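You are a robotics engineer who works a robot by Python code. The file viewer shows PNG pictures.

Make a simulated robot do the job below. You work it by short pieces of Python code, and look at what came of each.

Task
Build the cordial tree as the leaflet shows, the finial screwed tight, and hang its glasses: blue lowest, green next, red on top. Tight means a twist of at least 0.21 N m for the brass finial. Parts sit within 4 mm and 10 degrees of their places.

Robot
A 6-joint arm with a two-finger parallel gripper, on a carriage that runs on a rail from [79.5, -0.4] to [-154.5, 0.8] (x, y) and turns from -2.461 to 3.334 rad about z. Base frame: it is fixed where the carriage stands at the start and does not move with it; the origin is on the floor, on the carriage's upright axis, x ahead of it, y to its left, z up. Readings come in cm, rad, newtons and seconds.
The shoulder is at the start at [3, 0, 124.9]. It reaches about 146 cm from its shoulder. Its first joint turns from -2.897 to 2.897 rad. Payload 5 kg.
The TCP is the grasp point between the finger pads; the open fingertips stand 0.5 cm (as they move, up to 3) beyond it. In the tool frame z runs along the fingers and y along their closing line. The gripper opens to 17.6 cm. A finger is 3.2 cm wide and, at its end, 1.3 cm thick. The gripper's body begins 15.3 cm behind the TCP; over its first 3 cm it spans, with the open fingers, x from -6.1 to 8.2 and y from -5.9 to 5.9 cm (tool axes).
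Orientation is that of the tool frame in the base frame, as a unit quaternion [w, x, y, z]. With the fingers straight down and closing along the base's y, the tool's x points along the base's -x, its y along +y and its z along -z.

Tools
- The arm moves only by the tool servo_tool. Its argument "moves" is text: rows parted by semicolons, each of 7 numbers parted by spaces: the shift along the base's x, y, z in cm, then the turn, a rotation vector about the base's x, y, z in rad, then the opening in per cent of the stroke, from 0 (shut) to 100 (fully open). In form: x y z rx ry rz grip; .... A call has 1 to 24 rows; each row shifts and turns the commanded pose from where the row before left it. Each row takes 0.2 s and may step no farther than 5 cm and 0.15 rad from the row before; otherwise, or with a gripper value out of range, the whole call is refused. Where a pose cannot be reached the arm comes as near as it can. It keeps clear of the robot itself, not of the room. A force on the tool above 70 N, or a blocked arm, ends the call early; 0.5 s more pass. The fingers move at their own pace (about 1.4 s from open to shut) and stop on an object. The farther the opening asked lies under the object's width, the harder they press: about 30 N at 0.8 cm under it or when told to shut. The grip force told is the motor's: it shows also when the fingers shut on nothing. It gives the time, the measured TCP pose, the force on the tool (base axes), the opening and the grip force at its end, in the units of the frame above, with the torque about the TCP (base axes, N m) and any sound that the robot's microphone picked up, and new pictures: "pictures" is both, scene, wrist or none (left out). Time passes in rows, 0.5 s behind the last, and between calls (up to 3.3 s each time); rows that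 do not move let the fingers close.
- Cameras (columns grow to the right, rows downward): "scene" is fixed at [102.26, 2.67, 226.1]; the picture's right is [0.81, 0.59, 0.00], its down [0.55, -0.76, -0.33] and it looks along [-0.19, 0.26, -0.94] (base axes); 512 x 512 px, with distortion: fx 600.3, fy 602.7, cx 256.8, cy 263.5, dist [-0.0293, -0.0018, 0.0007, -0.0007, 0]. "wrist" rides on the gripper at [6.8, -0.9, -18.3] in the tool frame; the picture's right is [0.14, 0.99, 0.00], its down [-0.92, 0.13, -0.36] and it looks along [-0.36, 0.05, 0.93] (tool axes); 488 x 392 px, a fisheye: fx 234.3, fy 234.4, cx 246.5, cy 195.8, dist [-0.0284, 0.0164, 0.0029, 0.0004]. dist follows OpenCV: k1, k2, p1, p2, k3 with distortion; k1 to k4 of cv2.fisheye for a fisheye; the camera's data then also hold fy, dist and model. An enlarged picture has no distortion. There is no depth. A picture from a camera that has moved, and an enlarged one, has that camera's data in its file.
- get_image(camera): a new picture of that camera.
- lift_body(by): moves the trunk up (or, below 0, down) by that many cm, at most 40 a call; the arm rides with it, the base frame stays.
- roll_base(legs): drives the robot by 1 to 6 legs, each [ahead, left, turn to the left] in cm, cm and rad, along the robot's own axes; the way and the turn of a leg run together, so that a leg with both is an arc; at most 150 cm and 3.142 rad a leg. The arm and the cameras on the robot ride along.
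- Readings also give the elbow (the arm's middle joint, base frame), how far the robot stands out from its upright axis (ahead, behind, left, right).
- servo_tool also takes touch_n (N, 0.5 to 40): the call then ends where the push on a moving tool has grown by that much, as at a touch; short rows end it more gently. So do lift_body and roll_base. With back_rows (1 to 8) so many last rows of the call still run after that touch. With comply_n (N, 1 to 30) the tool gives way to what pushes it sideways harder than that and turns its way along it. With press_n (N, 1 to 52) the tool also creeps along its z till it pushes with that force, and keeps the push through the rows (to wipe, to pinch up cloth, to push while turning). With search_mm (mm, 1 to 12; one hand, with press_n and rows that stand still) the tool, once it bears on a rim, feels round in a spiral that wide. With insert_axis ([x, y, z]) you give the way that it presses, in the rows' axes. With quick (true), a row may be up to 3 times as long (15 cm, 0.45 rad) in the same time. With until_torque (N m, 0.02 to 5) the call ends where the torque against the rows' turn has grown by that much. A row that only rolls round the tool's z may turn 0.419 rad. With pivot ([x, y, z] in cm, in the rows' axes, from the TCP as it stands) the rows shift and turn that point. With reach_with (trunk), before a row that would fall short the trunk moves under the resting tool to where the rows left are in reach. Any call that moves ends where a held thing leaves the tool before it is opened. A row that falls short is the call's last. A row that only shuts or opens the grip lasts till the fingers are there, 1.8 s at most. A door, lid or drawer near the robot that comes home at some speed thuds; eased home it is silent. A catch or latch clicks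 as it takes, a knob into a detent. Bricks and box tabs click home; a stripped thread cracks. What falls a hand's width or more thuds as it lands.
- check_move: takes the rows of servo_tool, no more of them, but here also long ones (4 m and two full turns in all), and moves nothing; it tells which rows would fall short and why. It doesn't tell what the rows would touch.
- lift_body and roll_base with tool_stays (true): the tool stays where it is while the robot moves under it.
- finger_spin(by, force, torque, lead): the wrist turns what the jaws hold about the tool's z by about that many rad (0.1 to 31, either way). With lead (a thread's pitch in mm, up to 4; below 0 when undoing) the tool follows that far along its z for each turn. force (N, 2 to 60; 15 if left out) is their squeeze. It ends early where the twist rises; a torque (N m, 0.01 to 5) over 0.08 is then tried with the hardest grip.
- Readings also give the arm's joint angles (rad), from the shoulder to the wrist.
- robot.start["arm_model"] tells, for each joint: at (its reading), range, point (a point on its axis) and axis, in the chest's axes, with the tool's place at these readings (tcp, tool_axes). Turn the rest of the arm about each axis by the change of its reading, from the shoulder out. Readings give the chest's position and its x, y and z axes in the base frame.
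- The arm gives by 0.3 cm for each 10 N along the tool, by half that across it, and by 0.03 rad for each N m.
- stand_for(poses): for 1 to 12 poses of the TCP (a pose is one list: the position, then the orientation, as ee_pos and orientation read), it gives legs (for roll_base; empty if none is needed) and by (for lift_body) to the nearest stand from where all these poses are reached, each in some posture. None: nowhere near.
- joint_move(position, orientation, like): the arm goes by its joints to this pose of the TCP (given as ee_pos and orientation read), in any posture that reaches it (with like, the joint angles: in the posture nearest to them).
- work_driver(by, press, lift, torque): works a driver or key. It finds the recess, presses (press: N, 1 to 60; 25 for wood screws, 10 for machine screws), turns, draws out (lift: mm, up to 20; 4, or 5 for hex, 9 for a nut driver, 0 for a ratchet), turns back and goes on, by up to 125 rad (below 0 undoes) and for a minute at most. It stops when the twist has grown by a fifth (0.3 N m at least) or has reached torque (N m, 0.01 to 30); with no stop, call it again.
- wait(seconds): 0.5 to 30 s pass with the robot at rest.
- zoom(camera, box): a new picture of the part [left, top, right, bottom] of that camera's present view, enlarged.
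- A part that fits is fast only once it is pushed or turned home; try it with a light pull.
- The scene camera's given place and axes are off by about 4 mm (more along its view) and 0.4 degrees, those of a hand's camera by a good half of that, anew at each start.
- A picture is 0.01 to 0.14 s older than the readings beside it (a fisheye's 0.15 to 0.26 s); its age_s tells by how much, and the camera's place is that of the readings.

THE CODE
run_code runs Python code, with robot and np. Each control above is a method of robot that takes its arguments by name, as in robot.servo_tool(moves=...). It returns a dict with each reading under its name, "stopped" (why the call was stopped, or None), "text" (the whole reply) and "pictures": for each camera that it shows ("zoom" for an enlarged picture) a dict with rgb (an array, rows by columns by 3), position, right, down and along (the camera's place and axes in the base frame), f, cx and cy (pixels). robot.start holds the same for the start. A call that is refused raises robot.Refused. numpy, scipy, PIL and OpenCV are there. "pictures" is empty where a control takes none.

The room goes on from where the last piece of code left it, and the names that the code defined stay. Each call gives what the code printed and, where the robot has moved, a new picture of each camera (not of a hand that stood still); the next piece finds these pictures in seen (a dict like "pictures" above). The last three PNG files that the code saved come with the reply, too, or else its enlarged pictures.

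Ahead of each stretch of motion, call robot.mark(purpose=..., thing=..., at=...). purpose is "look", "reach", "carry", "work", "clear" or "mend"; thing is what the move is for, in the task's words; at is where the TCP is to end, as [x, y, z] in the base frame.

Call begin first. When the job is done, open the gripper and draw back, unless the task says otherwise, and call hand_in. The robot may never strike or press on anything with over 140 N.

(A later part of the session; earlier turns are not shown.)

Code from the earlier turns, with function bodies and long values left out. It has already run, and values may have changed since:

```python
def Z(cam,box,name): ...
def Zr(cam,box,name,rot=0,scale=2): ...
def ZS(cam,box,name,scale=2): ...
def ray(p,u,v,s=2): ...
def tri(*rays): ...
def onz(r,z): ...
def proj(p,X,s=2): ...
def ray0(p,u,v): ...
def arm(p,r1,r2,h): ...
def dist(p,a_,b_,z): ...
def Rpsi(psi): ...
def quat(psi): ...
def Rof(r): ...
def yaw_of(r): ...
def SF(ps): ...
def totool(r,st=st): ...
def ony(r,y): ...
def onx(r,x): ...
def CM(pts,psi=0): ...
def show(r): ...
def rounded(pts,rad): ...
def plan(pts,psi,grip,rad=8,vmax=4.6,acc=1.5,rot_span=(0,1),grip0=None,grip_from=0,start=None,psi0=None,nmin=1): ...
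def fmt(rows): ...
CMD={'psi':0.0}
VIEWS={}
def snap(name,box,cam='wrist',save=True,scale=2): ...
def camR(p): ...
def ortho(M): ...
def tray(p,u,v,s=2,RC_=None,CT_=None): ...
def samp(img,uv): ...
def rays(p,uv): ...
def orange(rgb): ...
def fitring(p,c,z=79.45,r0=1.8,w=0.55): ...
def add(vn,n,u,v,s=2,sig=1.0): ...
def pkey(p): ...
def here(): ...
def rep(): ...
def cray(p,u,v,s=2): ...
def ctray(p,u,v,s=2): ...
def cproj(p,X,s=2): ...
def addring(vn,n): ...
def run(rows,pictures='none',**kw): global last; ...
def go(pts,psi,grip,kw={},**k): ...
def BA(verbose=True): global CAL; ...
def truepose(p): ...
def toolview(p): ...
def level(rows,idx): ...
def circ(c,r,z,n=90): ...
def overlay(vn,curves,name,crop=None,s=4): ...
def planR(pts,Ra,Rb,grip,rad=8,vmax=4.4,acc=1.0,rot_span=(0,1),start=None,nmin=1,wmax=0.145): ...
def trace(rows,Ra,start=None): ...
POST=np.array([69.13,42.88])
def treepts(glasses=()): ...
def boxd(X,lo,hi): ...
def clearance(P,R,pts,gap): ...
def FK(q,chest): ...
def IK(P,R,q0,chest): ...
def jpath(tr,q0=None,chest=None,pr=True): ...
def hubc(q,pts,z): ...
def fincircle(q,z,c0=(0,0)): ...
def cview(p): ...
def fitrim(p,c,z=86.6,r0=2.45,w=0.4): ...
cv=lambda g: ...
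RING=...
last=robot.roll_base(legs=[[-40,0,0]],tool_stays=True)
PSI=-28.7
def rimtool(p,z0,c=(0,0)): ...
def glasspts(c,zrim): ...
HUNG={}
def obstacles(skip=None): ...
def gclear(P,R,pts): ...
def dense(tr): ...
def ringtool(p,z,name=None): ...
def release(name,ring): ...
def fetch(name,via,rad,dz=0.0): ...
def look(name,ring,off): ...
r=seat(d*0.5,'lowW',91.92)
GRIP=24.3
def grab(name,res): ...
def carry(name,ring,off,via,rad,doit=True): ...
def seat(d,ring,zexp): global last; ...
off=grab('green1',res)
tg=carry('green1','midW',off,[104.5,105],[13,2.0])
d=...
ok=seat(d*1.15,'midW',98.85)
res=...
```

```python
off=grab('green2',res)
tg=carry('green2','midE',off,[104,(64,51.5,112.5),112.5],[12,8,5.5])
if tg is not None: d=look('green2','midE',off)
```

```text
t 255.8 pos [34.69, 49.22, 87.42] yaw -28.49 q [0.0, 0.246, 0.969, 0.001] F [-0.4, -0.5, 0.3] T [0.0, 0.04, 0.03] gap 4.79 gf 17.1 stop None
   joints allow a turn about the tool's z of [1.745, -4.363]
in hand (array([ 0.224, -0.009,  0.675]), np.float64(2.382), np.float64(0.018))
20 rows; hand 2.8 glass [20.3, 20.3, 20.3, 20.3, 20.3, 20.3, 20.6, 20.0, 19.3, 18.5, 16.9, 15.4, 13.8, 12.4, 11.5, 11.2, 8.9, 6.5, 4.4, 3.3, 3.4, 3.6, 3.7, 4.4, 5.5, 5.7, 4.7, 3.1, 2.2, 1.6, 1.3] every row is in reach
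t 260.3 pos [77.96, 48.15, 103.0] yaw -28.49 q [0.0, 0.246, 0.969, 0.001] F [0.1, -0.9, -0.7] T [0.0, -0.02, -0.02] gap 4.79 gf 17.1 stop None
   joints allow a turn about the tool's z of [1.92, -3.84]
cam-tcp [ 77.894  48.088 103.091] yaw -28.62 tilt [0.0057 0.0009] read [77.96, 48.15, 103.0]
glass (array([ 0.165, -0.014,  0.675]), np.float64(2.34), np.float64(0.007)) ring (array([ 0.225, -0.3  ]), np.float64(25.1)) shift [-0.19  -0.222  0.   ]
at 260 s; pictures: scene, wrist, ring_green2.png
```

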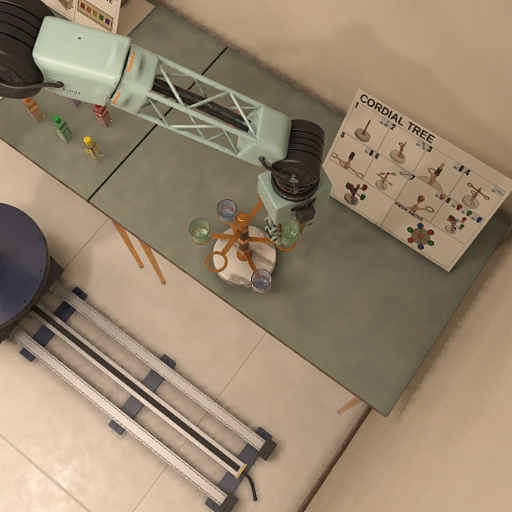

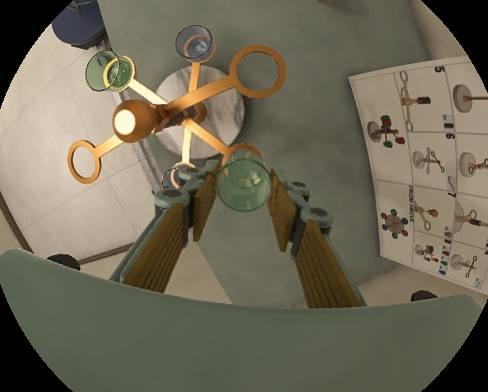

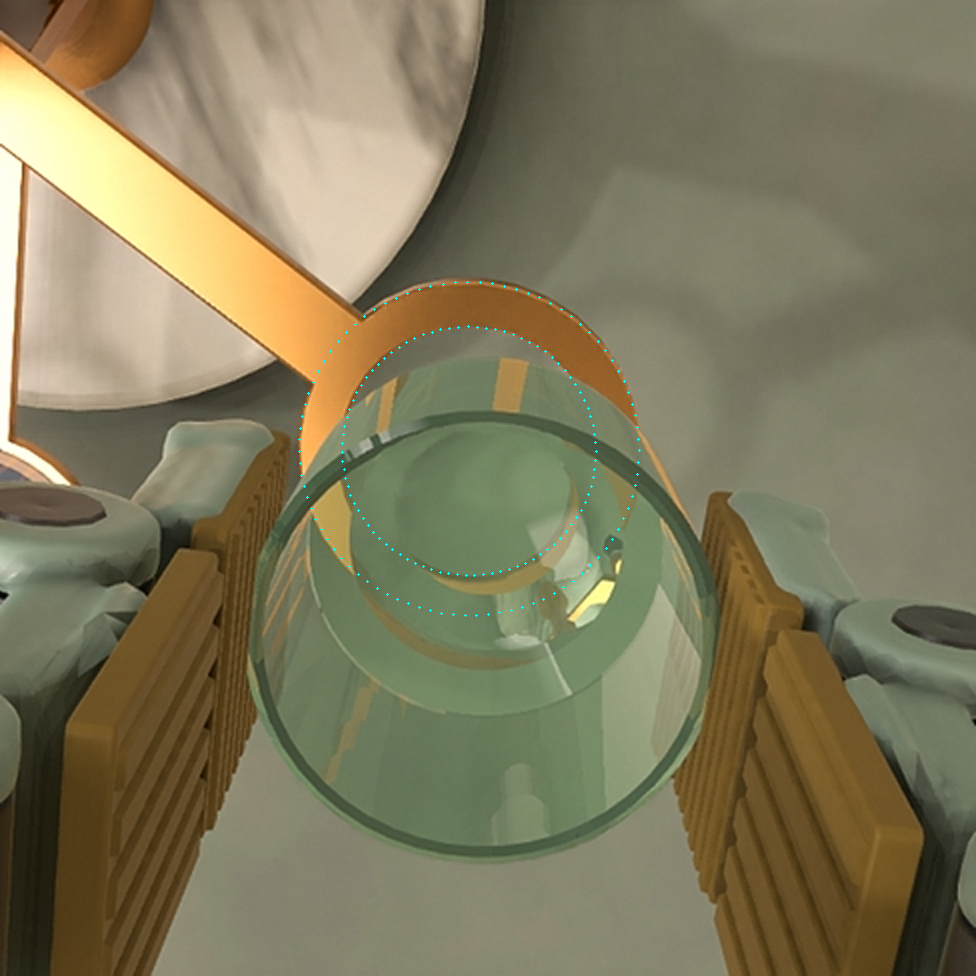

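```python
ok=seat(np.array([-0.15,-0.24,0])*1.15,'midE',99.0)
print(ok)
if ok:
    release('green2','midE')
    res=fetch('red2',[109,105],[4.5,11],dz=0.0)
```

```text
t 263.2 pos [77.8, 47.84, 98.94] yaw -28.49 q [-0.001, 0.246, 0.969, 0.001] F [-0.6, 0.9, 0.6] T [-0.01, 0.04, 0.0] gap 4.79 gf 16.7 stop stopped in row 12: the force on the tool changed by as much as was asked; the commanded pose now lies on the row's line, as far along as the tool got
   joints allow a turn about the tool's z of [1.92, -3.84]
   stopped in row 12 the force on the tool changed by as much as was asked; the commanded pose now lies on the row's line, as far along as the tool got
cam-tcp [77.879 47.951 98.952] yaw -28.70 tilt [0.0048 0.001 ] read [77.8, 47.84, 98.94]
seated at [77.84 47.9  98.95] expected z 99.0
True
t 264.0 pos [77.8, 47.84, 98.94] yaw -28.49 q [-0.001, 0.246, 0.969, 0.001] F [0.7, -0.4, -0.1] T [0.0, -0.04, -0.02] gap 6.75 gf 0.1 stop None
   mean force [0.04, -0.01, -0.05]
   joints allow a turn about the tool's z of [1.92, -3.84]
after release (array([ 0.313, -0.027,  0.65 ]), np.float64(2.387), np.float64(0.02))
17 [0.8, 0.8, 0.8, 0.8, 1.8, 2.1, 2.9, 3.1, 3.8, 3.6, 3.2, 2.9, 3.6, 5.9, 8.5, 11.2, 13.6, 12.3, 9.9, 7.1, 4.6, 2.4, 1.1, 0.9, 0.9, 0.9] every row is in reach
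t 267.8 pos [54.83, 72.03, 87.33] yaw -28.49 q [-0.002, 0.246, 0.969, 0.0] F [0.5, 0.2, 1.0] T [0.04, -0.04, 0.02] gap 6.75 gf 0.1 stop None
   joints allow a turn about the tool's z of [1.571, -4.189]
cam-tcp [54.706 72.131 87.495] yaw -28.65 tilt [0.0028 0.0029] read [54.83, 72.03, 87.33]
(array([ 0.185, -0.029,  0.692]), np.float64(2.381), np.float64(0.019))
at 268 s; pictures: scene, wrist, rel_green2.png, at_red2.png
```

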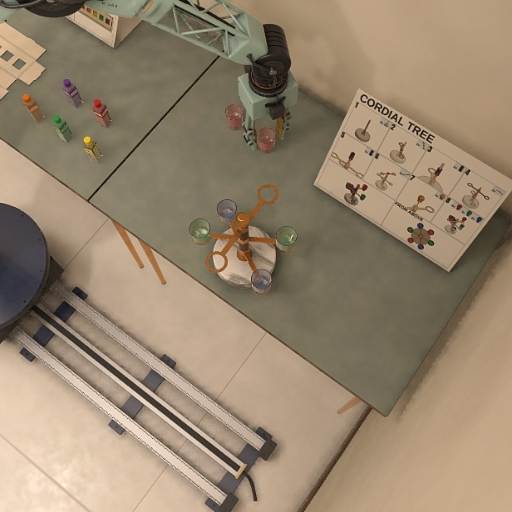

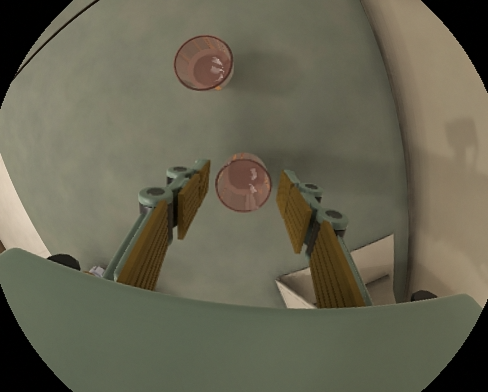

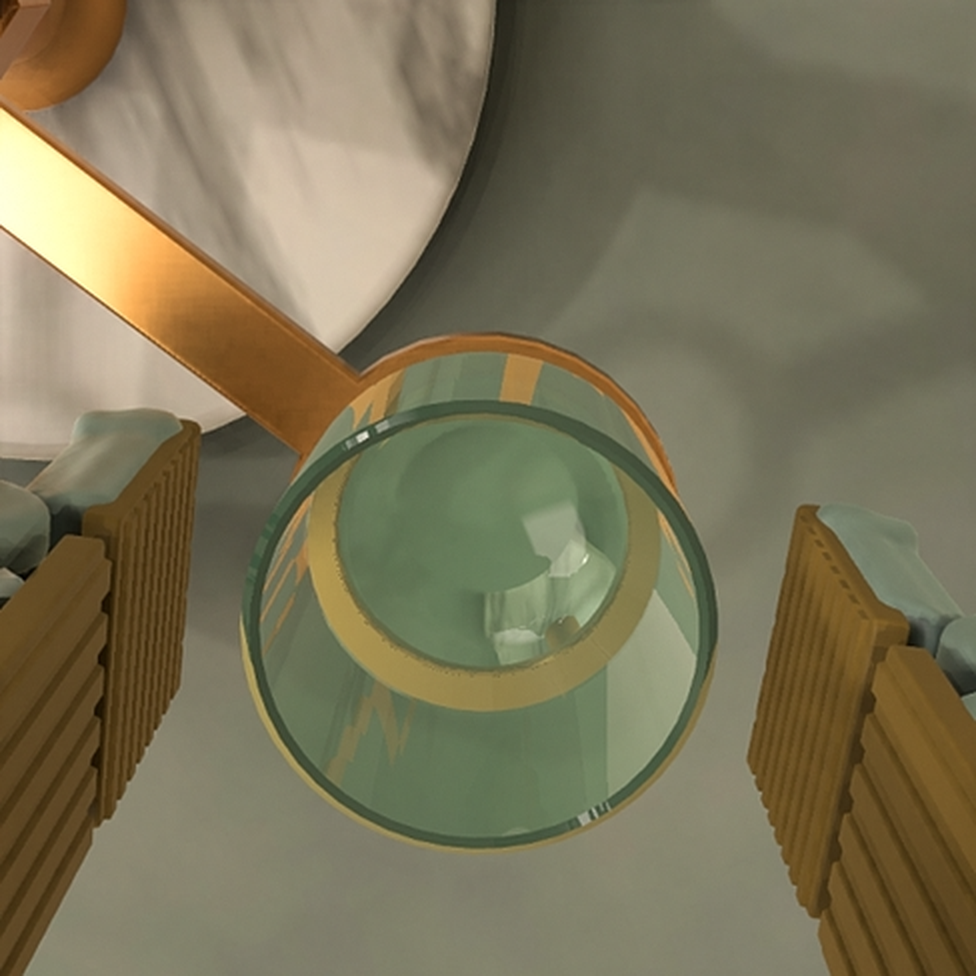

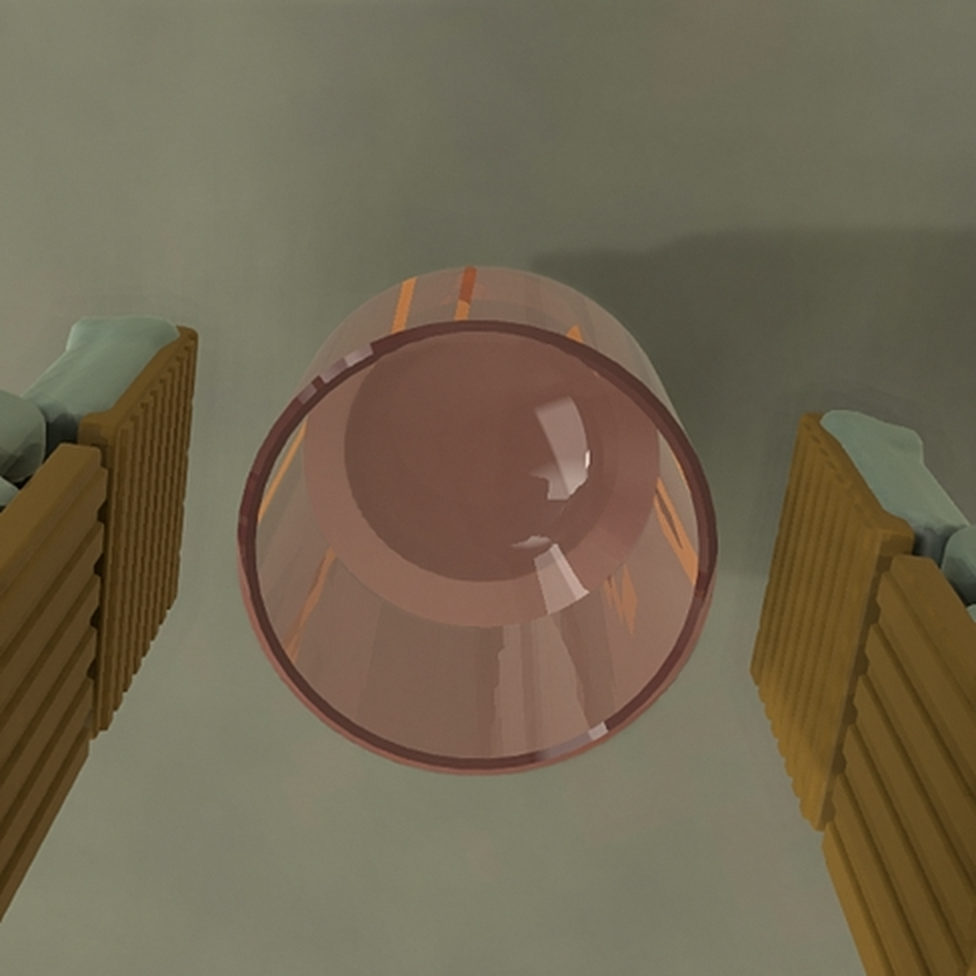

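```python
off=grab('red2',res)
tg=carry('red2','topS',off,[106,(62,40,113),112.3],[12,8,2.2])
if tg is not None: d=look('red2','topS',off)
```

```text
t 268.7 pos [54.71, 72.18, 87.44] yaw -28.49 q [-0.001, 0.246, 0.969, 0.001] F [0.4, -0.4, -0.5] T [-0.02, -0.03, 0.05] gap 4.8 gf 14.2 stop None
   joints allow a turn about the tool's z of [1.571, -4.189]
in hand (array([0.048, 0.011, 0.689]), np.float64(2.391), np.float64(0.018))
19 rows; hand 3.2 glass [6.2, 6.2, 6.2, 6.2, 6.2, 6.5, 7.1, 8.0, 9.6, 11.7, 13.8, 13.3, 11.5, 9.6, 8.1, 6.8, 5.9, 5.8, 6.1, 4.6, 3.7, 3.5, 3.5, 3.8, 3.6, 3.2, 2.5, 1.8, 1.4] every row is in reach
t 272.9 pos [69.21, 32.6, 110.1] yaw -28.49 q [-0.001, 0.246, 0.969, 0.001] F [-0.1, 0.2, -1.1] T [0.03, -0.04, 0.0] gap 4.8 gf 14.5 stop None
   joints allow a turn about the tool's z of [2.094, -3.84]
cam-tcp [ 69.318  32.605 110.132] yaw -28.62 tilt [ 0.0045 -0.0005] read [69.21, 32.6, 110.1]
glass (array([-0.004, -0.011,  0.689]), np.float64(2.341), np.float64(0.01)) ring (array([0.075, 0.105]), np.float64(25.1)) shift [-0.014  0.14   0.   ]
at 273 s; pictures: scene, wrist, ring_red2.png
```

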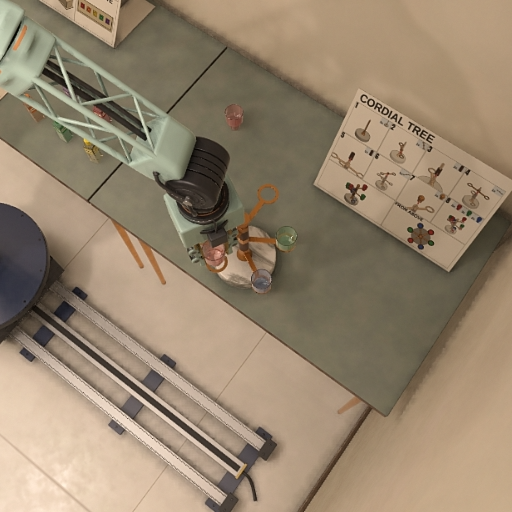

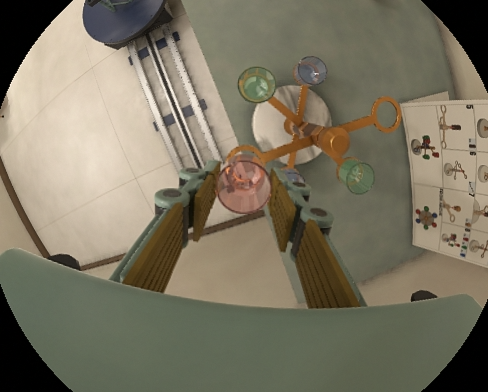

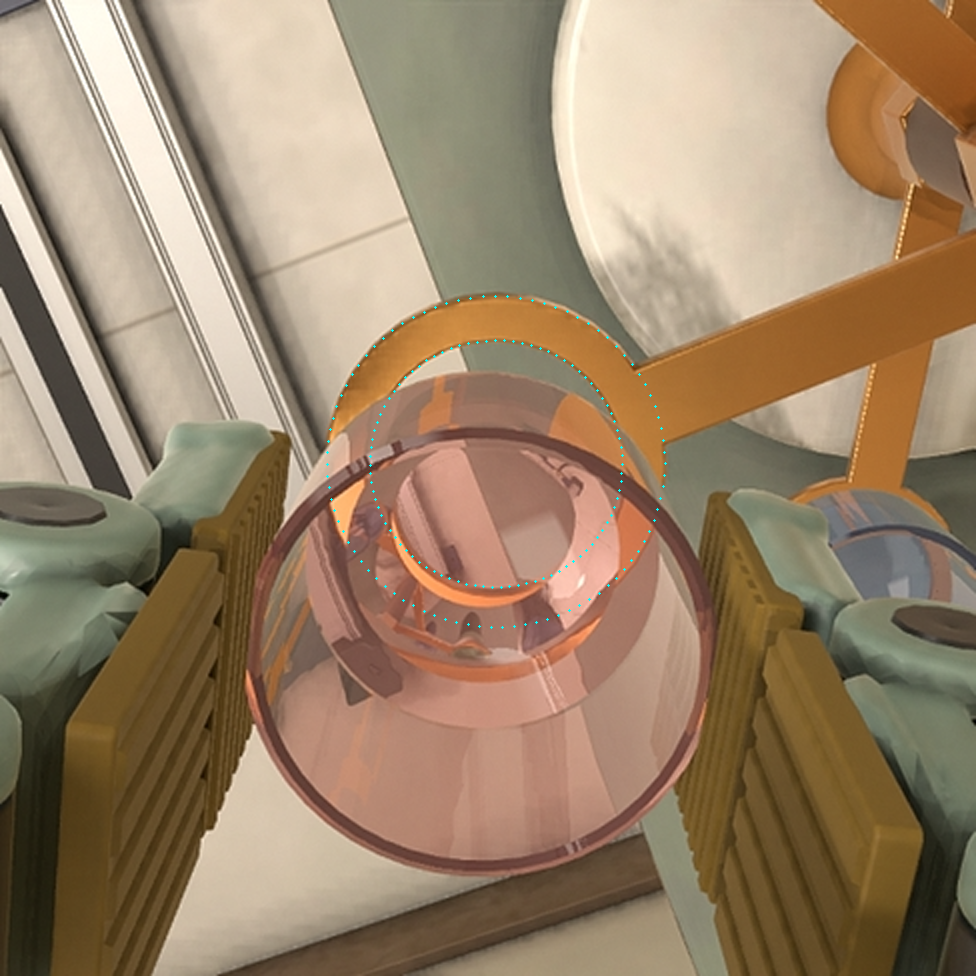

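```python
ok=seat(np.array([0.02,0.11,0]),'topS',106.0)
print(ok)
if ok:
    release('red2','topS')
    res=fetch('red1',[113,(58,46,111.5),103],[3.5,8,10],dz=0.0)
```

```text
t 275.8 pos [69.42, 32.82, 106.03] yaw -28.71 q [0.0, 0.248, 0.969, 0.003] F [-1.4, 0.0, -1.2] T [0.03, -0.15, 0.01] gap 4.8 gf 14.5 stop stopped in row 12: the force on the tool changed by as much as was asked; the commanded pose now lies on the row's line, as far along as the tool got
   joints allow a turn about the tool's z of [2.094, -3.84]
   stopped in row 12 the force on the tool changed by as much as was asked; the commanded pose now lies on the row's line, as far along as the tool got
cam-tcp [ 69.361  33.037 105.967] yaw -28.62 tilt [0.0084 0.0005] read [69.42, 32.82, 106.03]
seated at [ 69.39  32.93 106.  ] expected z 106.0
True
t 276.5 pos [69.53, 32.78, 105.9] yaw -28.60 q [0.002, 0.247, 0.969, 0.0] F [-0.2, 0.4, -0.5] T [-0.01, -0.01, 0.0] gap 6.73 gf 0.1 stop None
   mean force [-0.42, -0.34, 0.16]
   joints allow a turn about the tool's z of [2.094, -3.84]
after release (array([ 0.229, -0.07 ,  0.65 ]), np.float64(2.378), np.float64(0.023))
20 [0.8, 0.8, 0.8, 0.8, 1.8, 3.1, 3.6, 2.9, 2.5, 3.7, 5.5, 7.8, 8.6, 9.2, 10.3, 11.9, 13.9, 16.0, 17.5, 16.0, 14.5, 13.0, 10.7, 8.2, 5.5, 3.3, 1.6, 0.9, 0.9, 0.9, 0.9] every row is in reach
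t 281.0 pos [43.64, 72.58, 87.42] yaw -28.71 q [0.0, 0.248, 0.969, 0.003] F [0.6, -0.4, 0.0] T [0.01, 0.0, 0.03] gap 6.73 gf 0.0 stop None
   joints allow a turn about the tool's z of [1.571, -4.363]
cam-tcp [43.696 72.593 87.516] yaw -28.69 tilt [ 0.0043 -0.001 ] read [43.64, 72.58, 87.42]
(array([0.395, 0.113, 0.748]), np.float64(2.398), np.float64(0.017))
at 281 s; pictures: scene, wrist, rel_red2.png, at_red1.png
```

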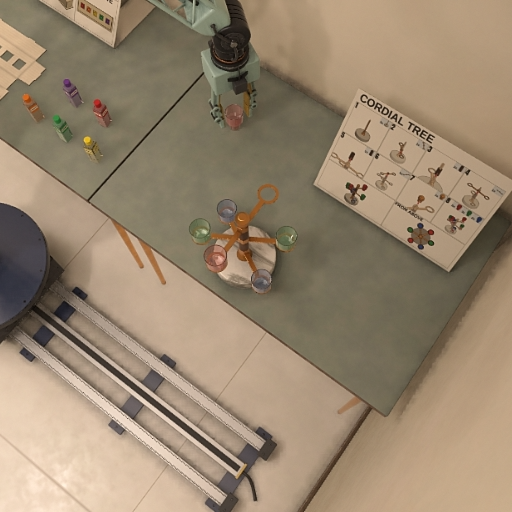

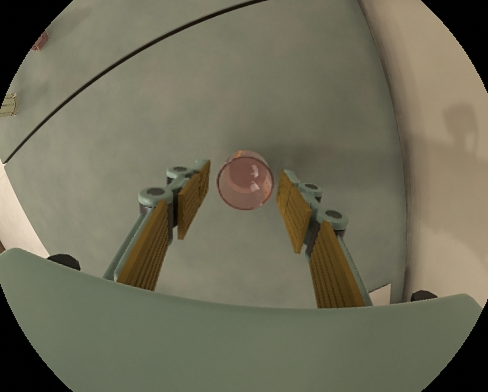

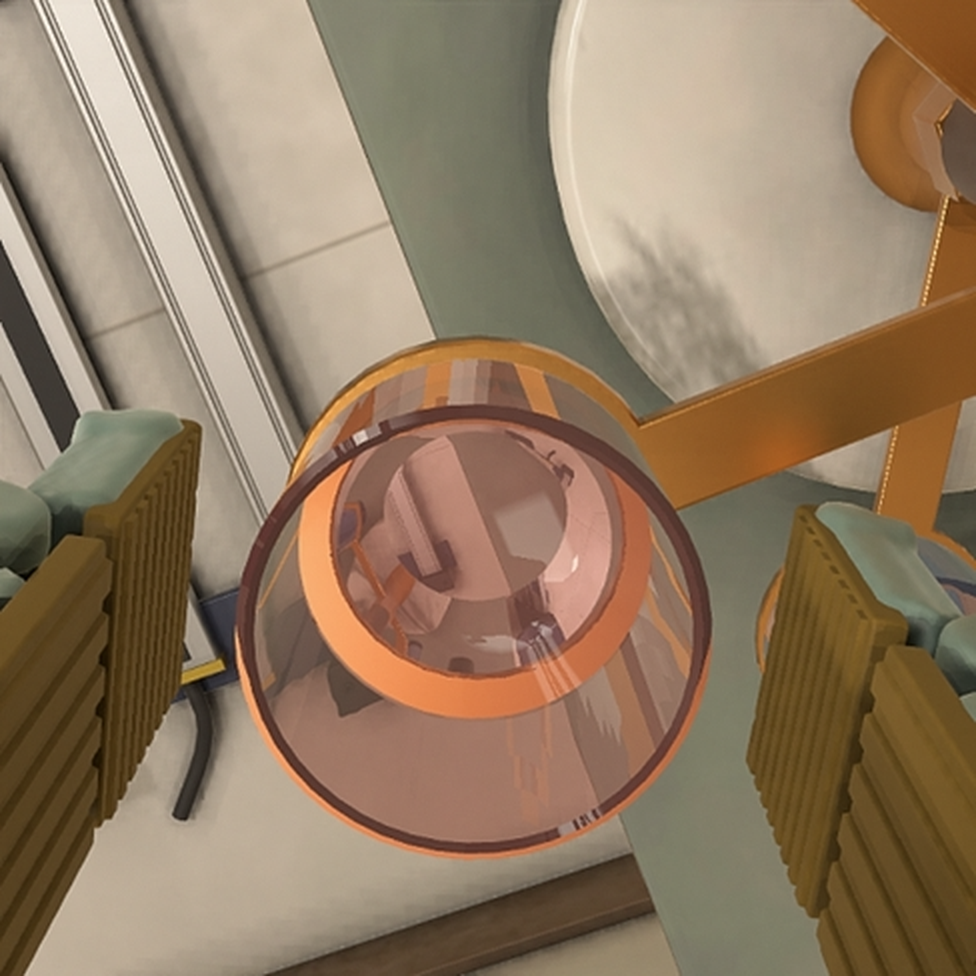

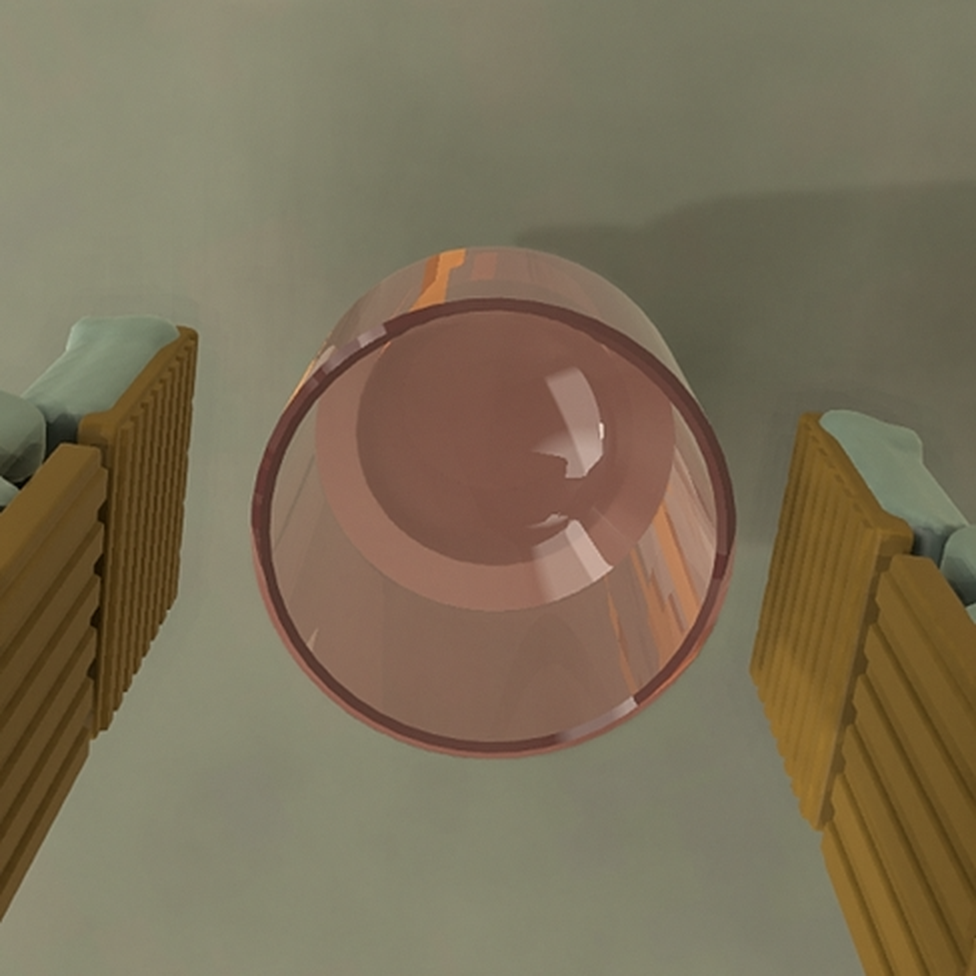

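```python
off=grab('red1',res)
tg=carry('red1','topN',off,[111,112.3],[17,2.2])
if tg is not None: d=look('red1','topN',off)
```

```text
t 282.2 pos [43.62, 72.78, 87.42] yaw -28.71 q [0.0, 0.248, 0.969, 0.003] F [0.5, 0.3, 0.0] T [-0.05, 0.0, 0.02] gap 4.87 gf 17.2 stop None
   joints allow a turn about the tool's z of [1.571, -4.363]
in hand (array([0.175, 0.013, 0.718]), np.float64(2.391), np.float64(0.021))
17 rows; hand 4.3 glass [25.5, 25.5, 25.5, 25.5, 25.5, 25.5, 25.5, 25.3, 25.2, 25.1, 24.4, 22.9, 21.0, 18.8, 16.5, 14.0, 11.4, 8.8, 6.3, 4.3, 3.3, 3.3, 3.1, 2.6, 1.8, 1.4] every row is in reach
t 286.0 pos [69.23, 52.67, 109.85] yaw -28.71 q [0.0, 0.248, 0.969, 0.003] F [-0.5, -0.2, -2.0] T [0.0, 0.02, -0.05] gap 4.87 gf 17.3 stop None
   joints allow a turn about the tool's z of [1.92, -4.014]
cam-tcp [ 69.105  52.686 109.958] yaw -28.69 tilt [0.0044 0.0001] read [69.23, 52.67, 109.85]
glass (array([ 0.127, -0.002,  0.718]), np.float64(2.352), np.float64(0.018)) ring (array([0.345, 0.   ]), np.float64(28.6)) shift [-0.19   0.106  0.   ]
at 286 s; pictures: scene, wrist, ring_red1.png
```

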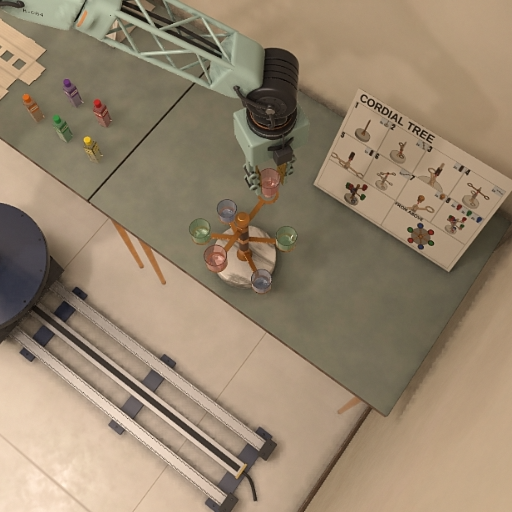

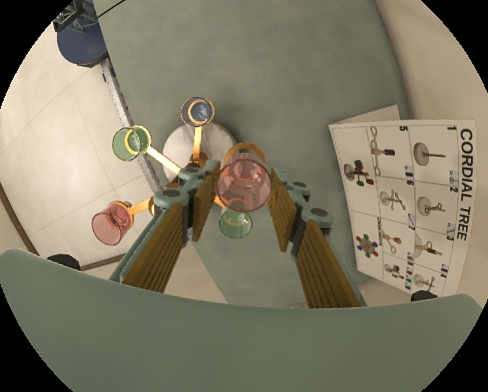

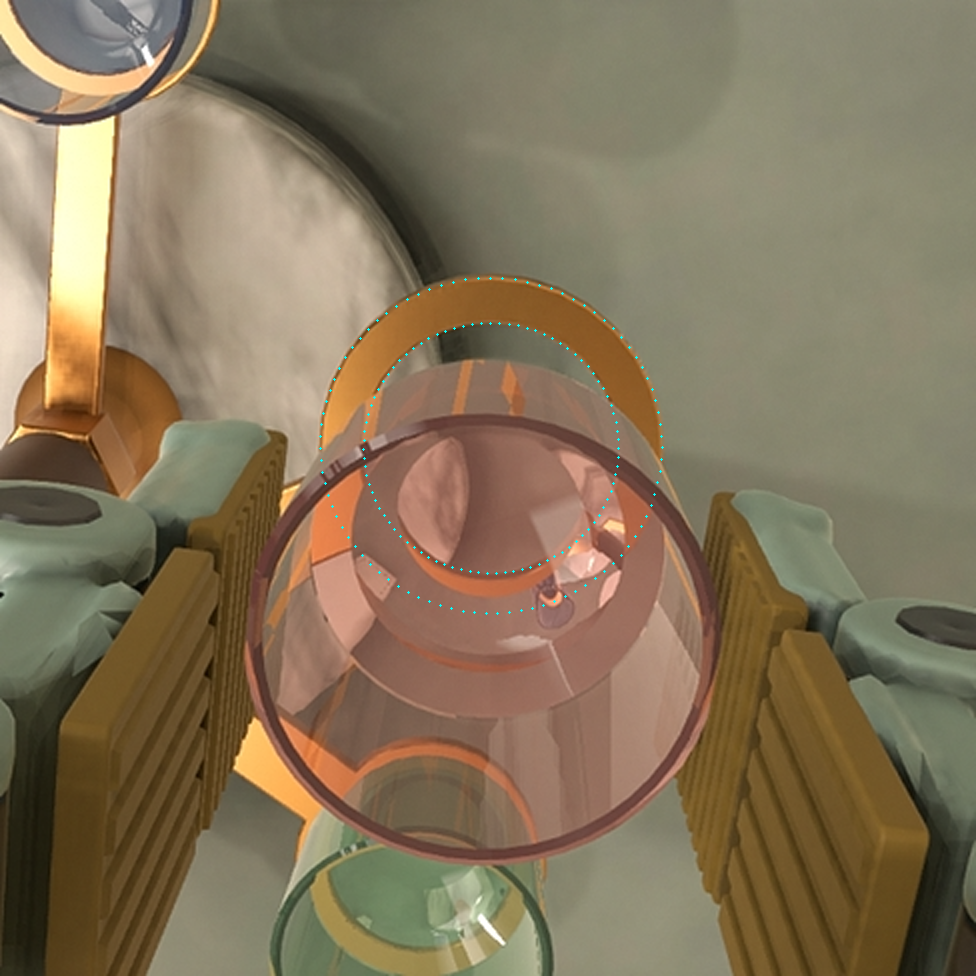

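```python
ok=seat(np.array([-0.16,0.09,0])*1.1,'topN',106.03)
print(ok)
if ok:
    release('red1','topN')
    c0=CMD['pos']
    robot.mark(purpose='clear',thing='cordial tree',at=[50,58,119])
    rows=plan([(c0[0],c0[1],116),(50,58,119)],PSI,100,rad=[5],start=c0,vmax=4.2,acc=0.95,grip0=38,grip_from=0.45)
    ob=obstacles();print([min(clearance(a,b,ob,6.7)) for a,b in trace(rows,Rpsi(PSI))],[x[6] for x in rows],robot.check_move(moves=fmt(rows))['text'])
    r=run(rows)
    snap('final',[180,175,308,303],cam='scene')
```

```text
t 288.9 pos [69.01, 52.76, 105.96] yaw -28.71 q [0.0, 0.248, 0.969, 0.003] F [0.6, -0.6, -0.2] T [0.02, 0.01, 0.0] gap 4.87 gf 17.8 stop stopped in row 12: the force on the tool changed by as much as was asked; the commanded pose now lies on the row's line, as far along as the tool got
   joints allow a turn about the tool's z of [1.92, -4.014]
   stopped in row 12 the force on the tool changed by as much as was asked; the commanded pose now lies on the row's line, as far along as the tool got
cam-tcp [ 69.024  52.563 105.898] yaw -28.76 tilt [ 0.0036 -0.0011] read [69.01, 52.76, 105.96]
seated at [ 69.02  52.66 105.93] expected z 106.03
True
t 289.7 pos [69.01, 52.75, 105.98] yaw -28.71 q [0.0, 0.248, 0.969, 0.003] F [-0.3, 0.5, -0.2] T [0.0, 0.01, 0.04] gap 6.67 gf 0.1 stop None
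   mean force [0.18, 0.14, -0.49]
   joints allow a turn about the tool's z of [1.92, -4.014]
after release (array([0.285, 0.02 , 0.65 ]), np.float64(2.384), np.float64(0.02))
[0.7, 0.7, 0.7, 2.5, 5.8, 8.2, 9.6, 12.1, 14.6, 16.6, 17.9, 18.4] [38, 38, 38, 38, 38, 100, 100, 100, 100, 100, 100] every row is in reach
t 292.4 pos [49.94, 58.18, 118.86] yaw -28.71 q [0.0, 0.248, 0.969, 0.002] F [0.2, -0.1, -0.3] T [-0.03, 0.02, -0.02] gap 17.59 gf 0.1 stop None
   joints allow a turn about the tool's z of [1.745, -4.189]
at 292 s; pictures: scene, wrist, rel_red1.png, final.png
```

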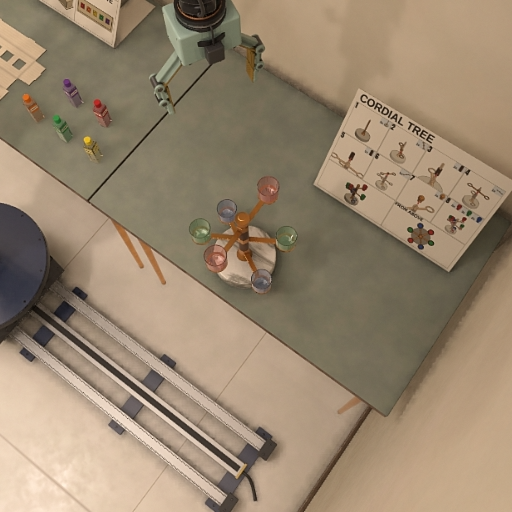

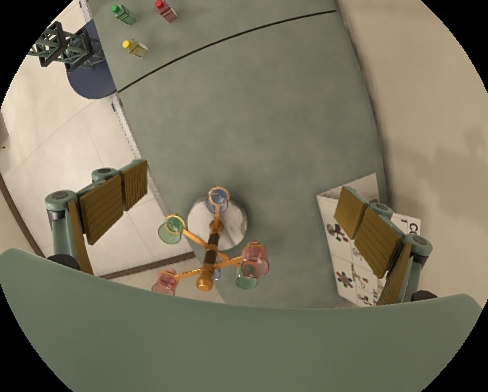

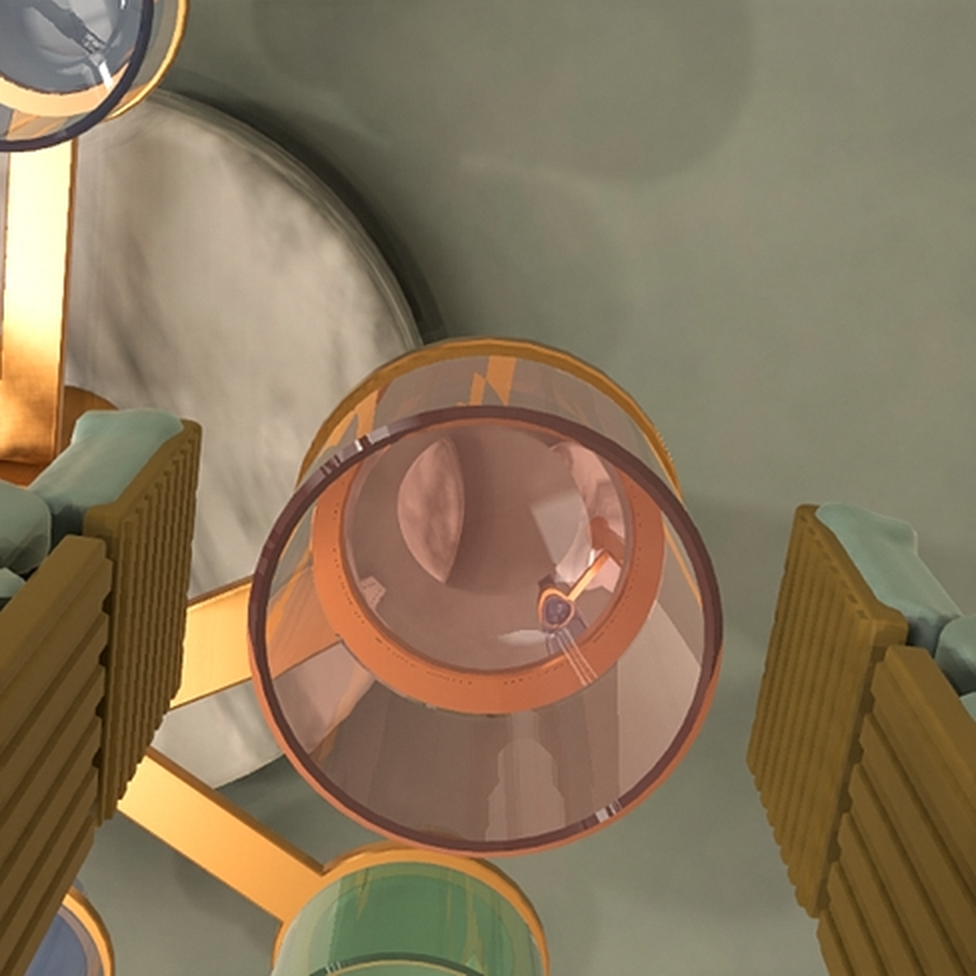

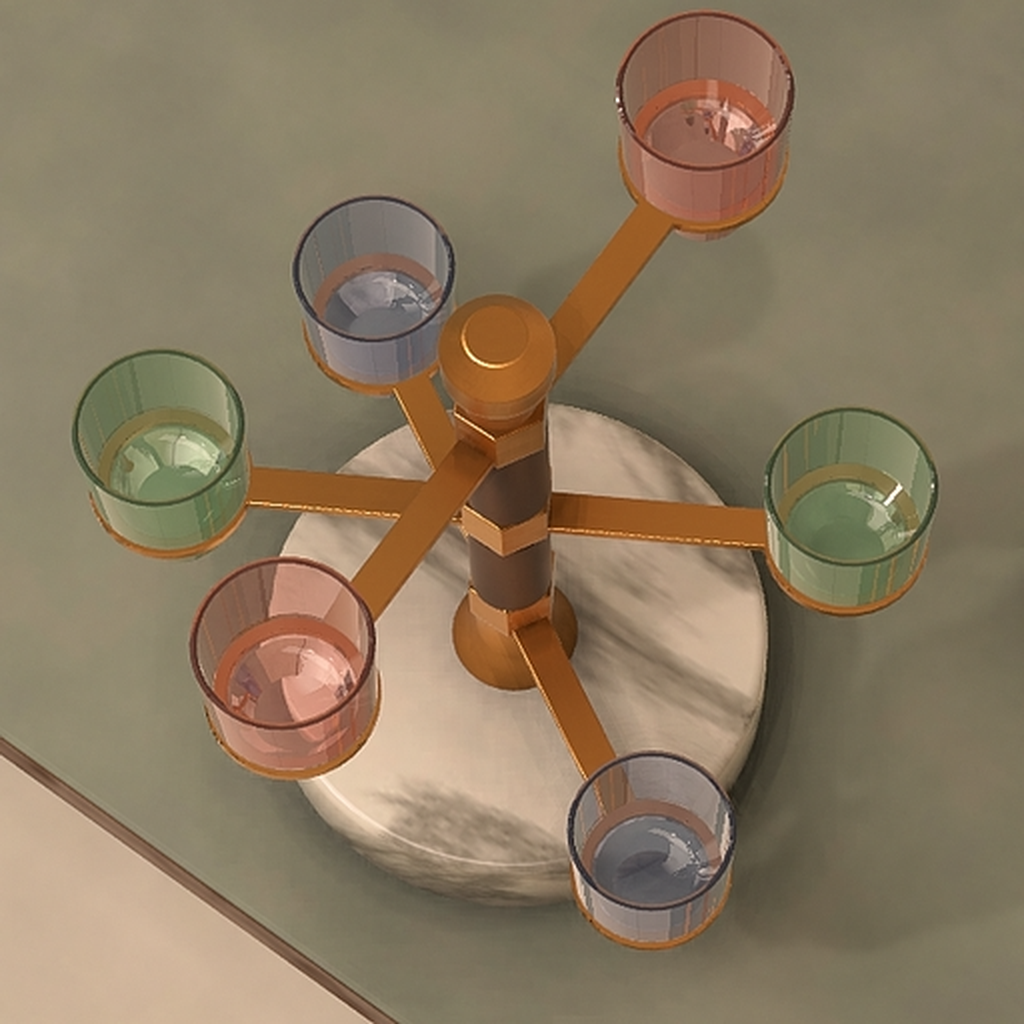

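```python
p=snap('final_w',[145,175,280,310]);q=snap('final_f',[185,245,235,300])
for n,v in HUNG.items():
    f=fitrim(VIEWS['final'],v,z=v[2]);print(n,None if f is None else ((f[0]-v)[:2].round(2),round(f[1],2),round(f[2],3)))
print('finial top',onz(cray(VIEWS['final'],496,337),106.85).round(2))
overlay('final_f',[circ(POST,0.9,106.85),circ(POST,1.6,106.0),circ(POST,1.6,104.8),circ(POST,1.0,102.85)],'ovf',s=2)
```

```text
blue1 (array([ 0.04, -0.1 ]), np.float64(2.39), np.float64(0.012))
blue2 (array([ 0.08, -0.07]), np.float64(2.39), np.float64(0.011))
green1 (array([ 0.04, -0.06]), np.float64(2.37), np.float64(0.009))
green2 (array([ 0.05, -0.12]), np.float64(2.39), np.float64(0.01))
red2 (array([ 0.07, -0.07]), np.float64(2.38), np.float64(0.008))
red1 None
finial top [ 69.12  42.81 106.85]
at 292 s; pictures: final_w.png, final_f.png, ovf.png
```

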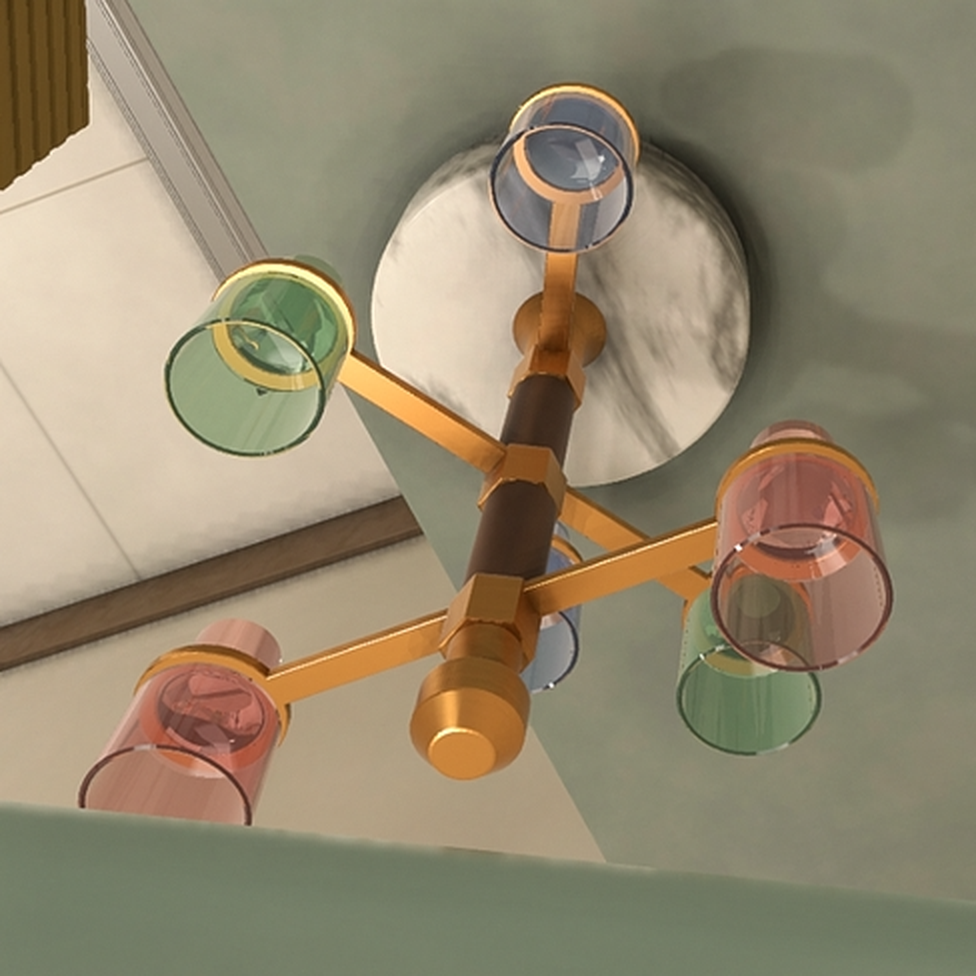

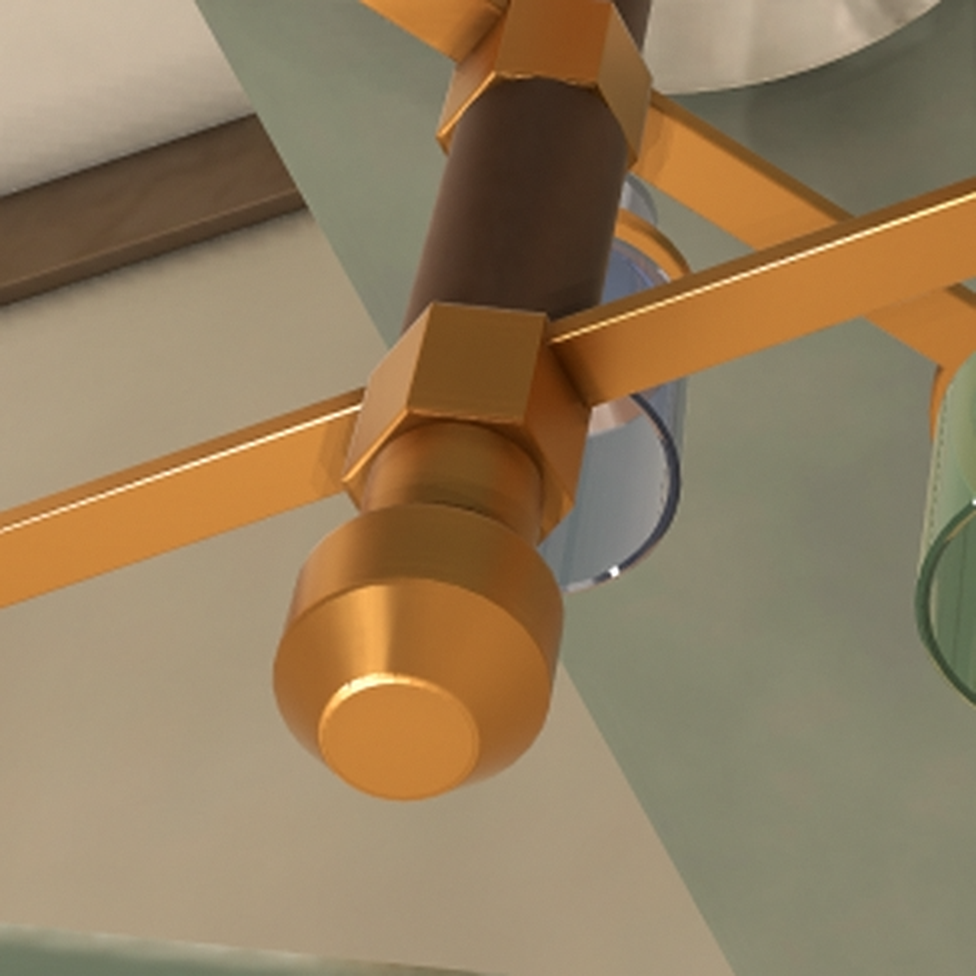

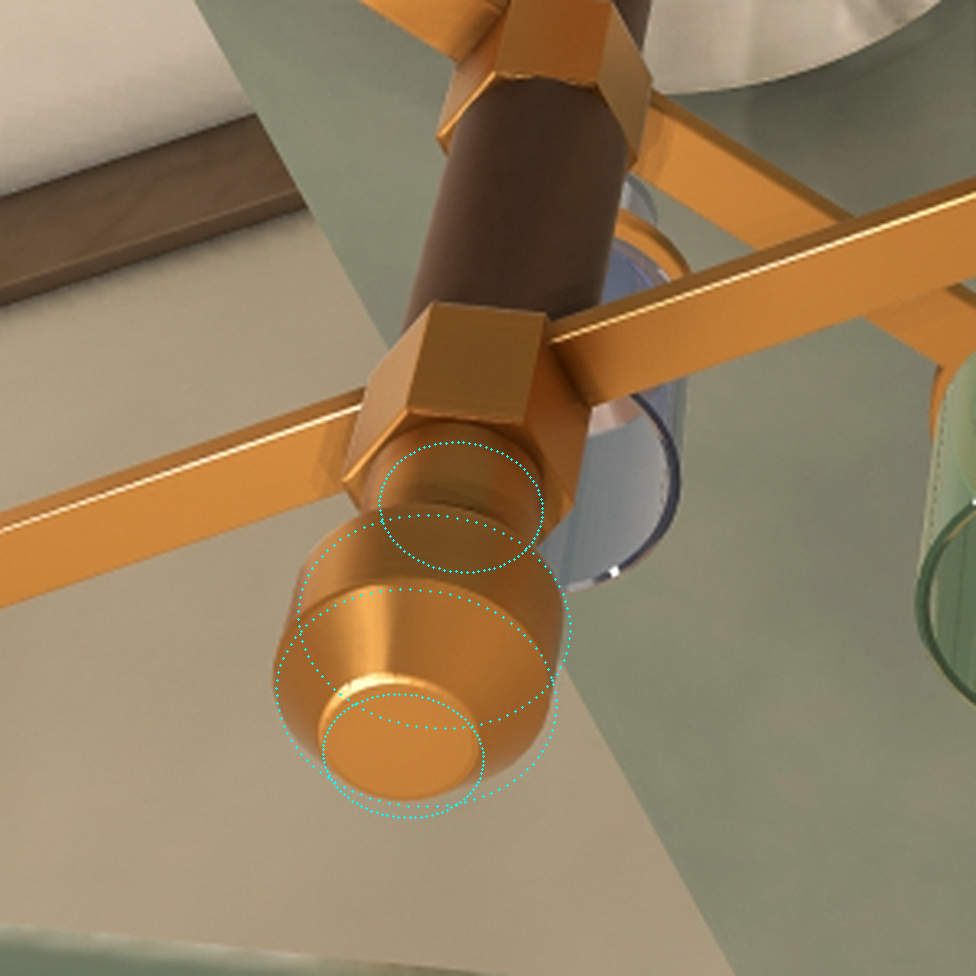

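Request:
hand_in()

```text
Handed in.
```

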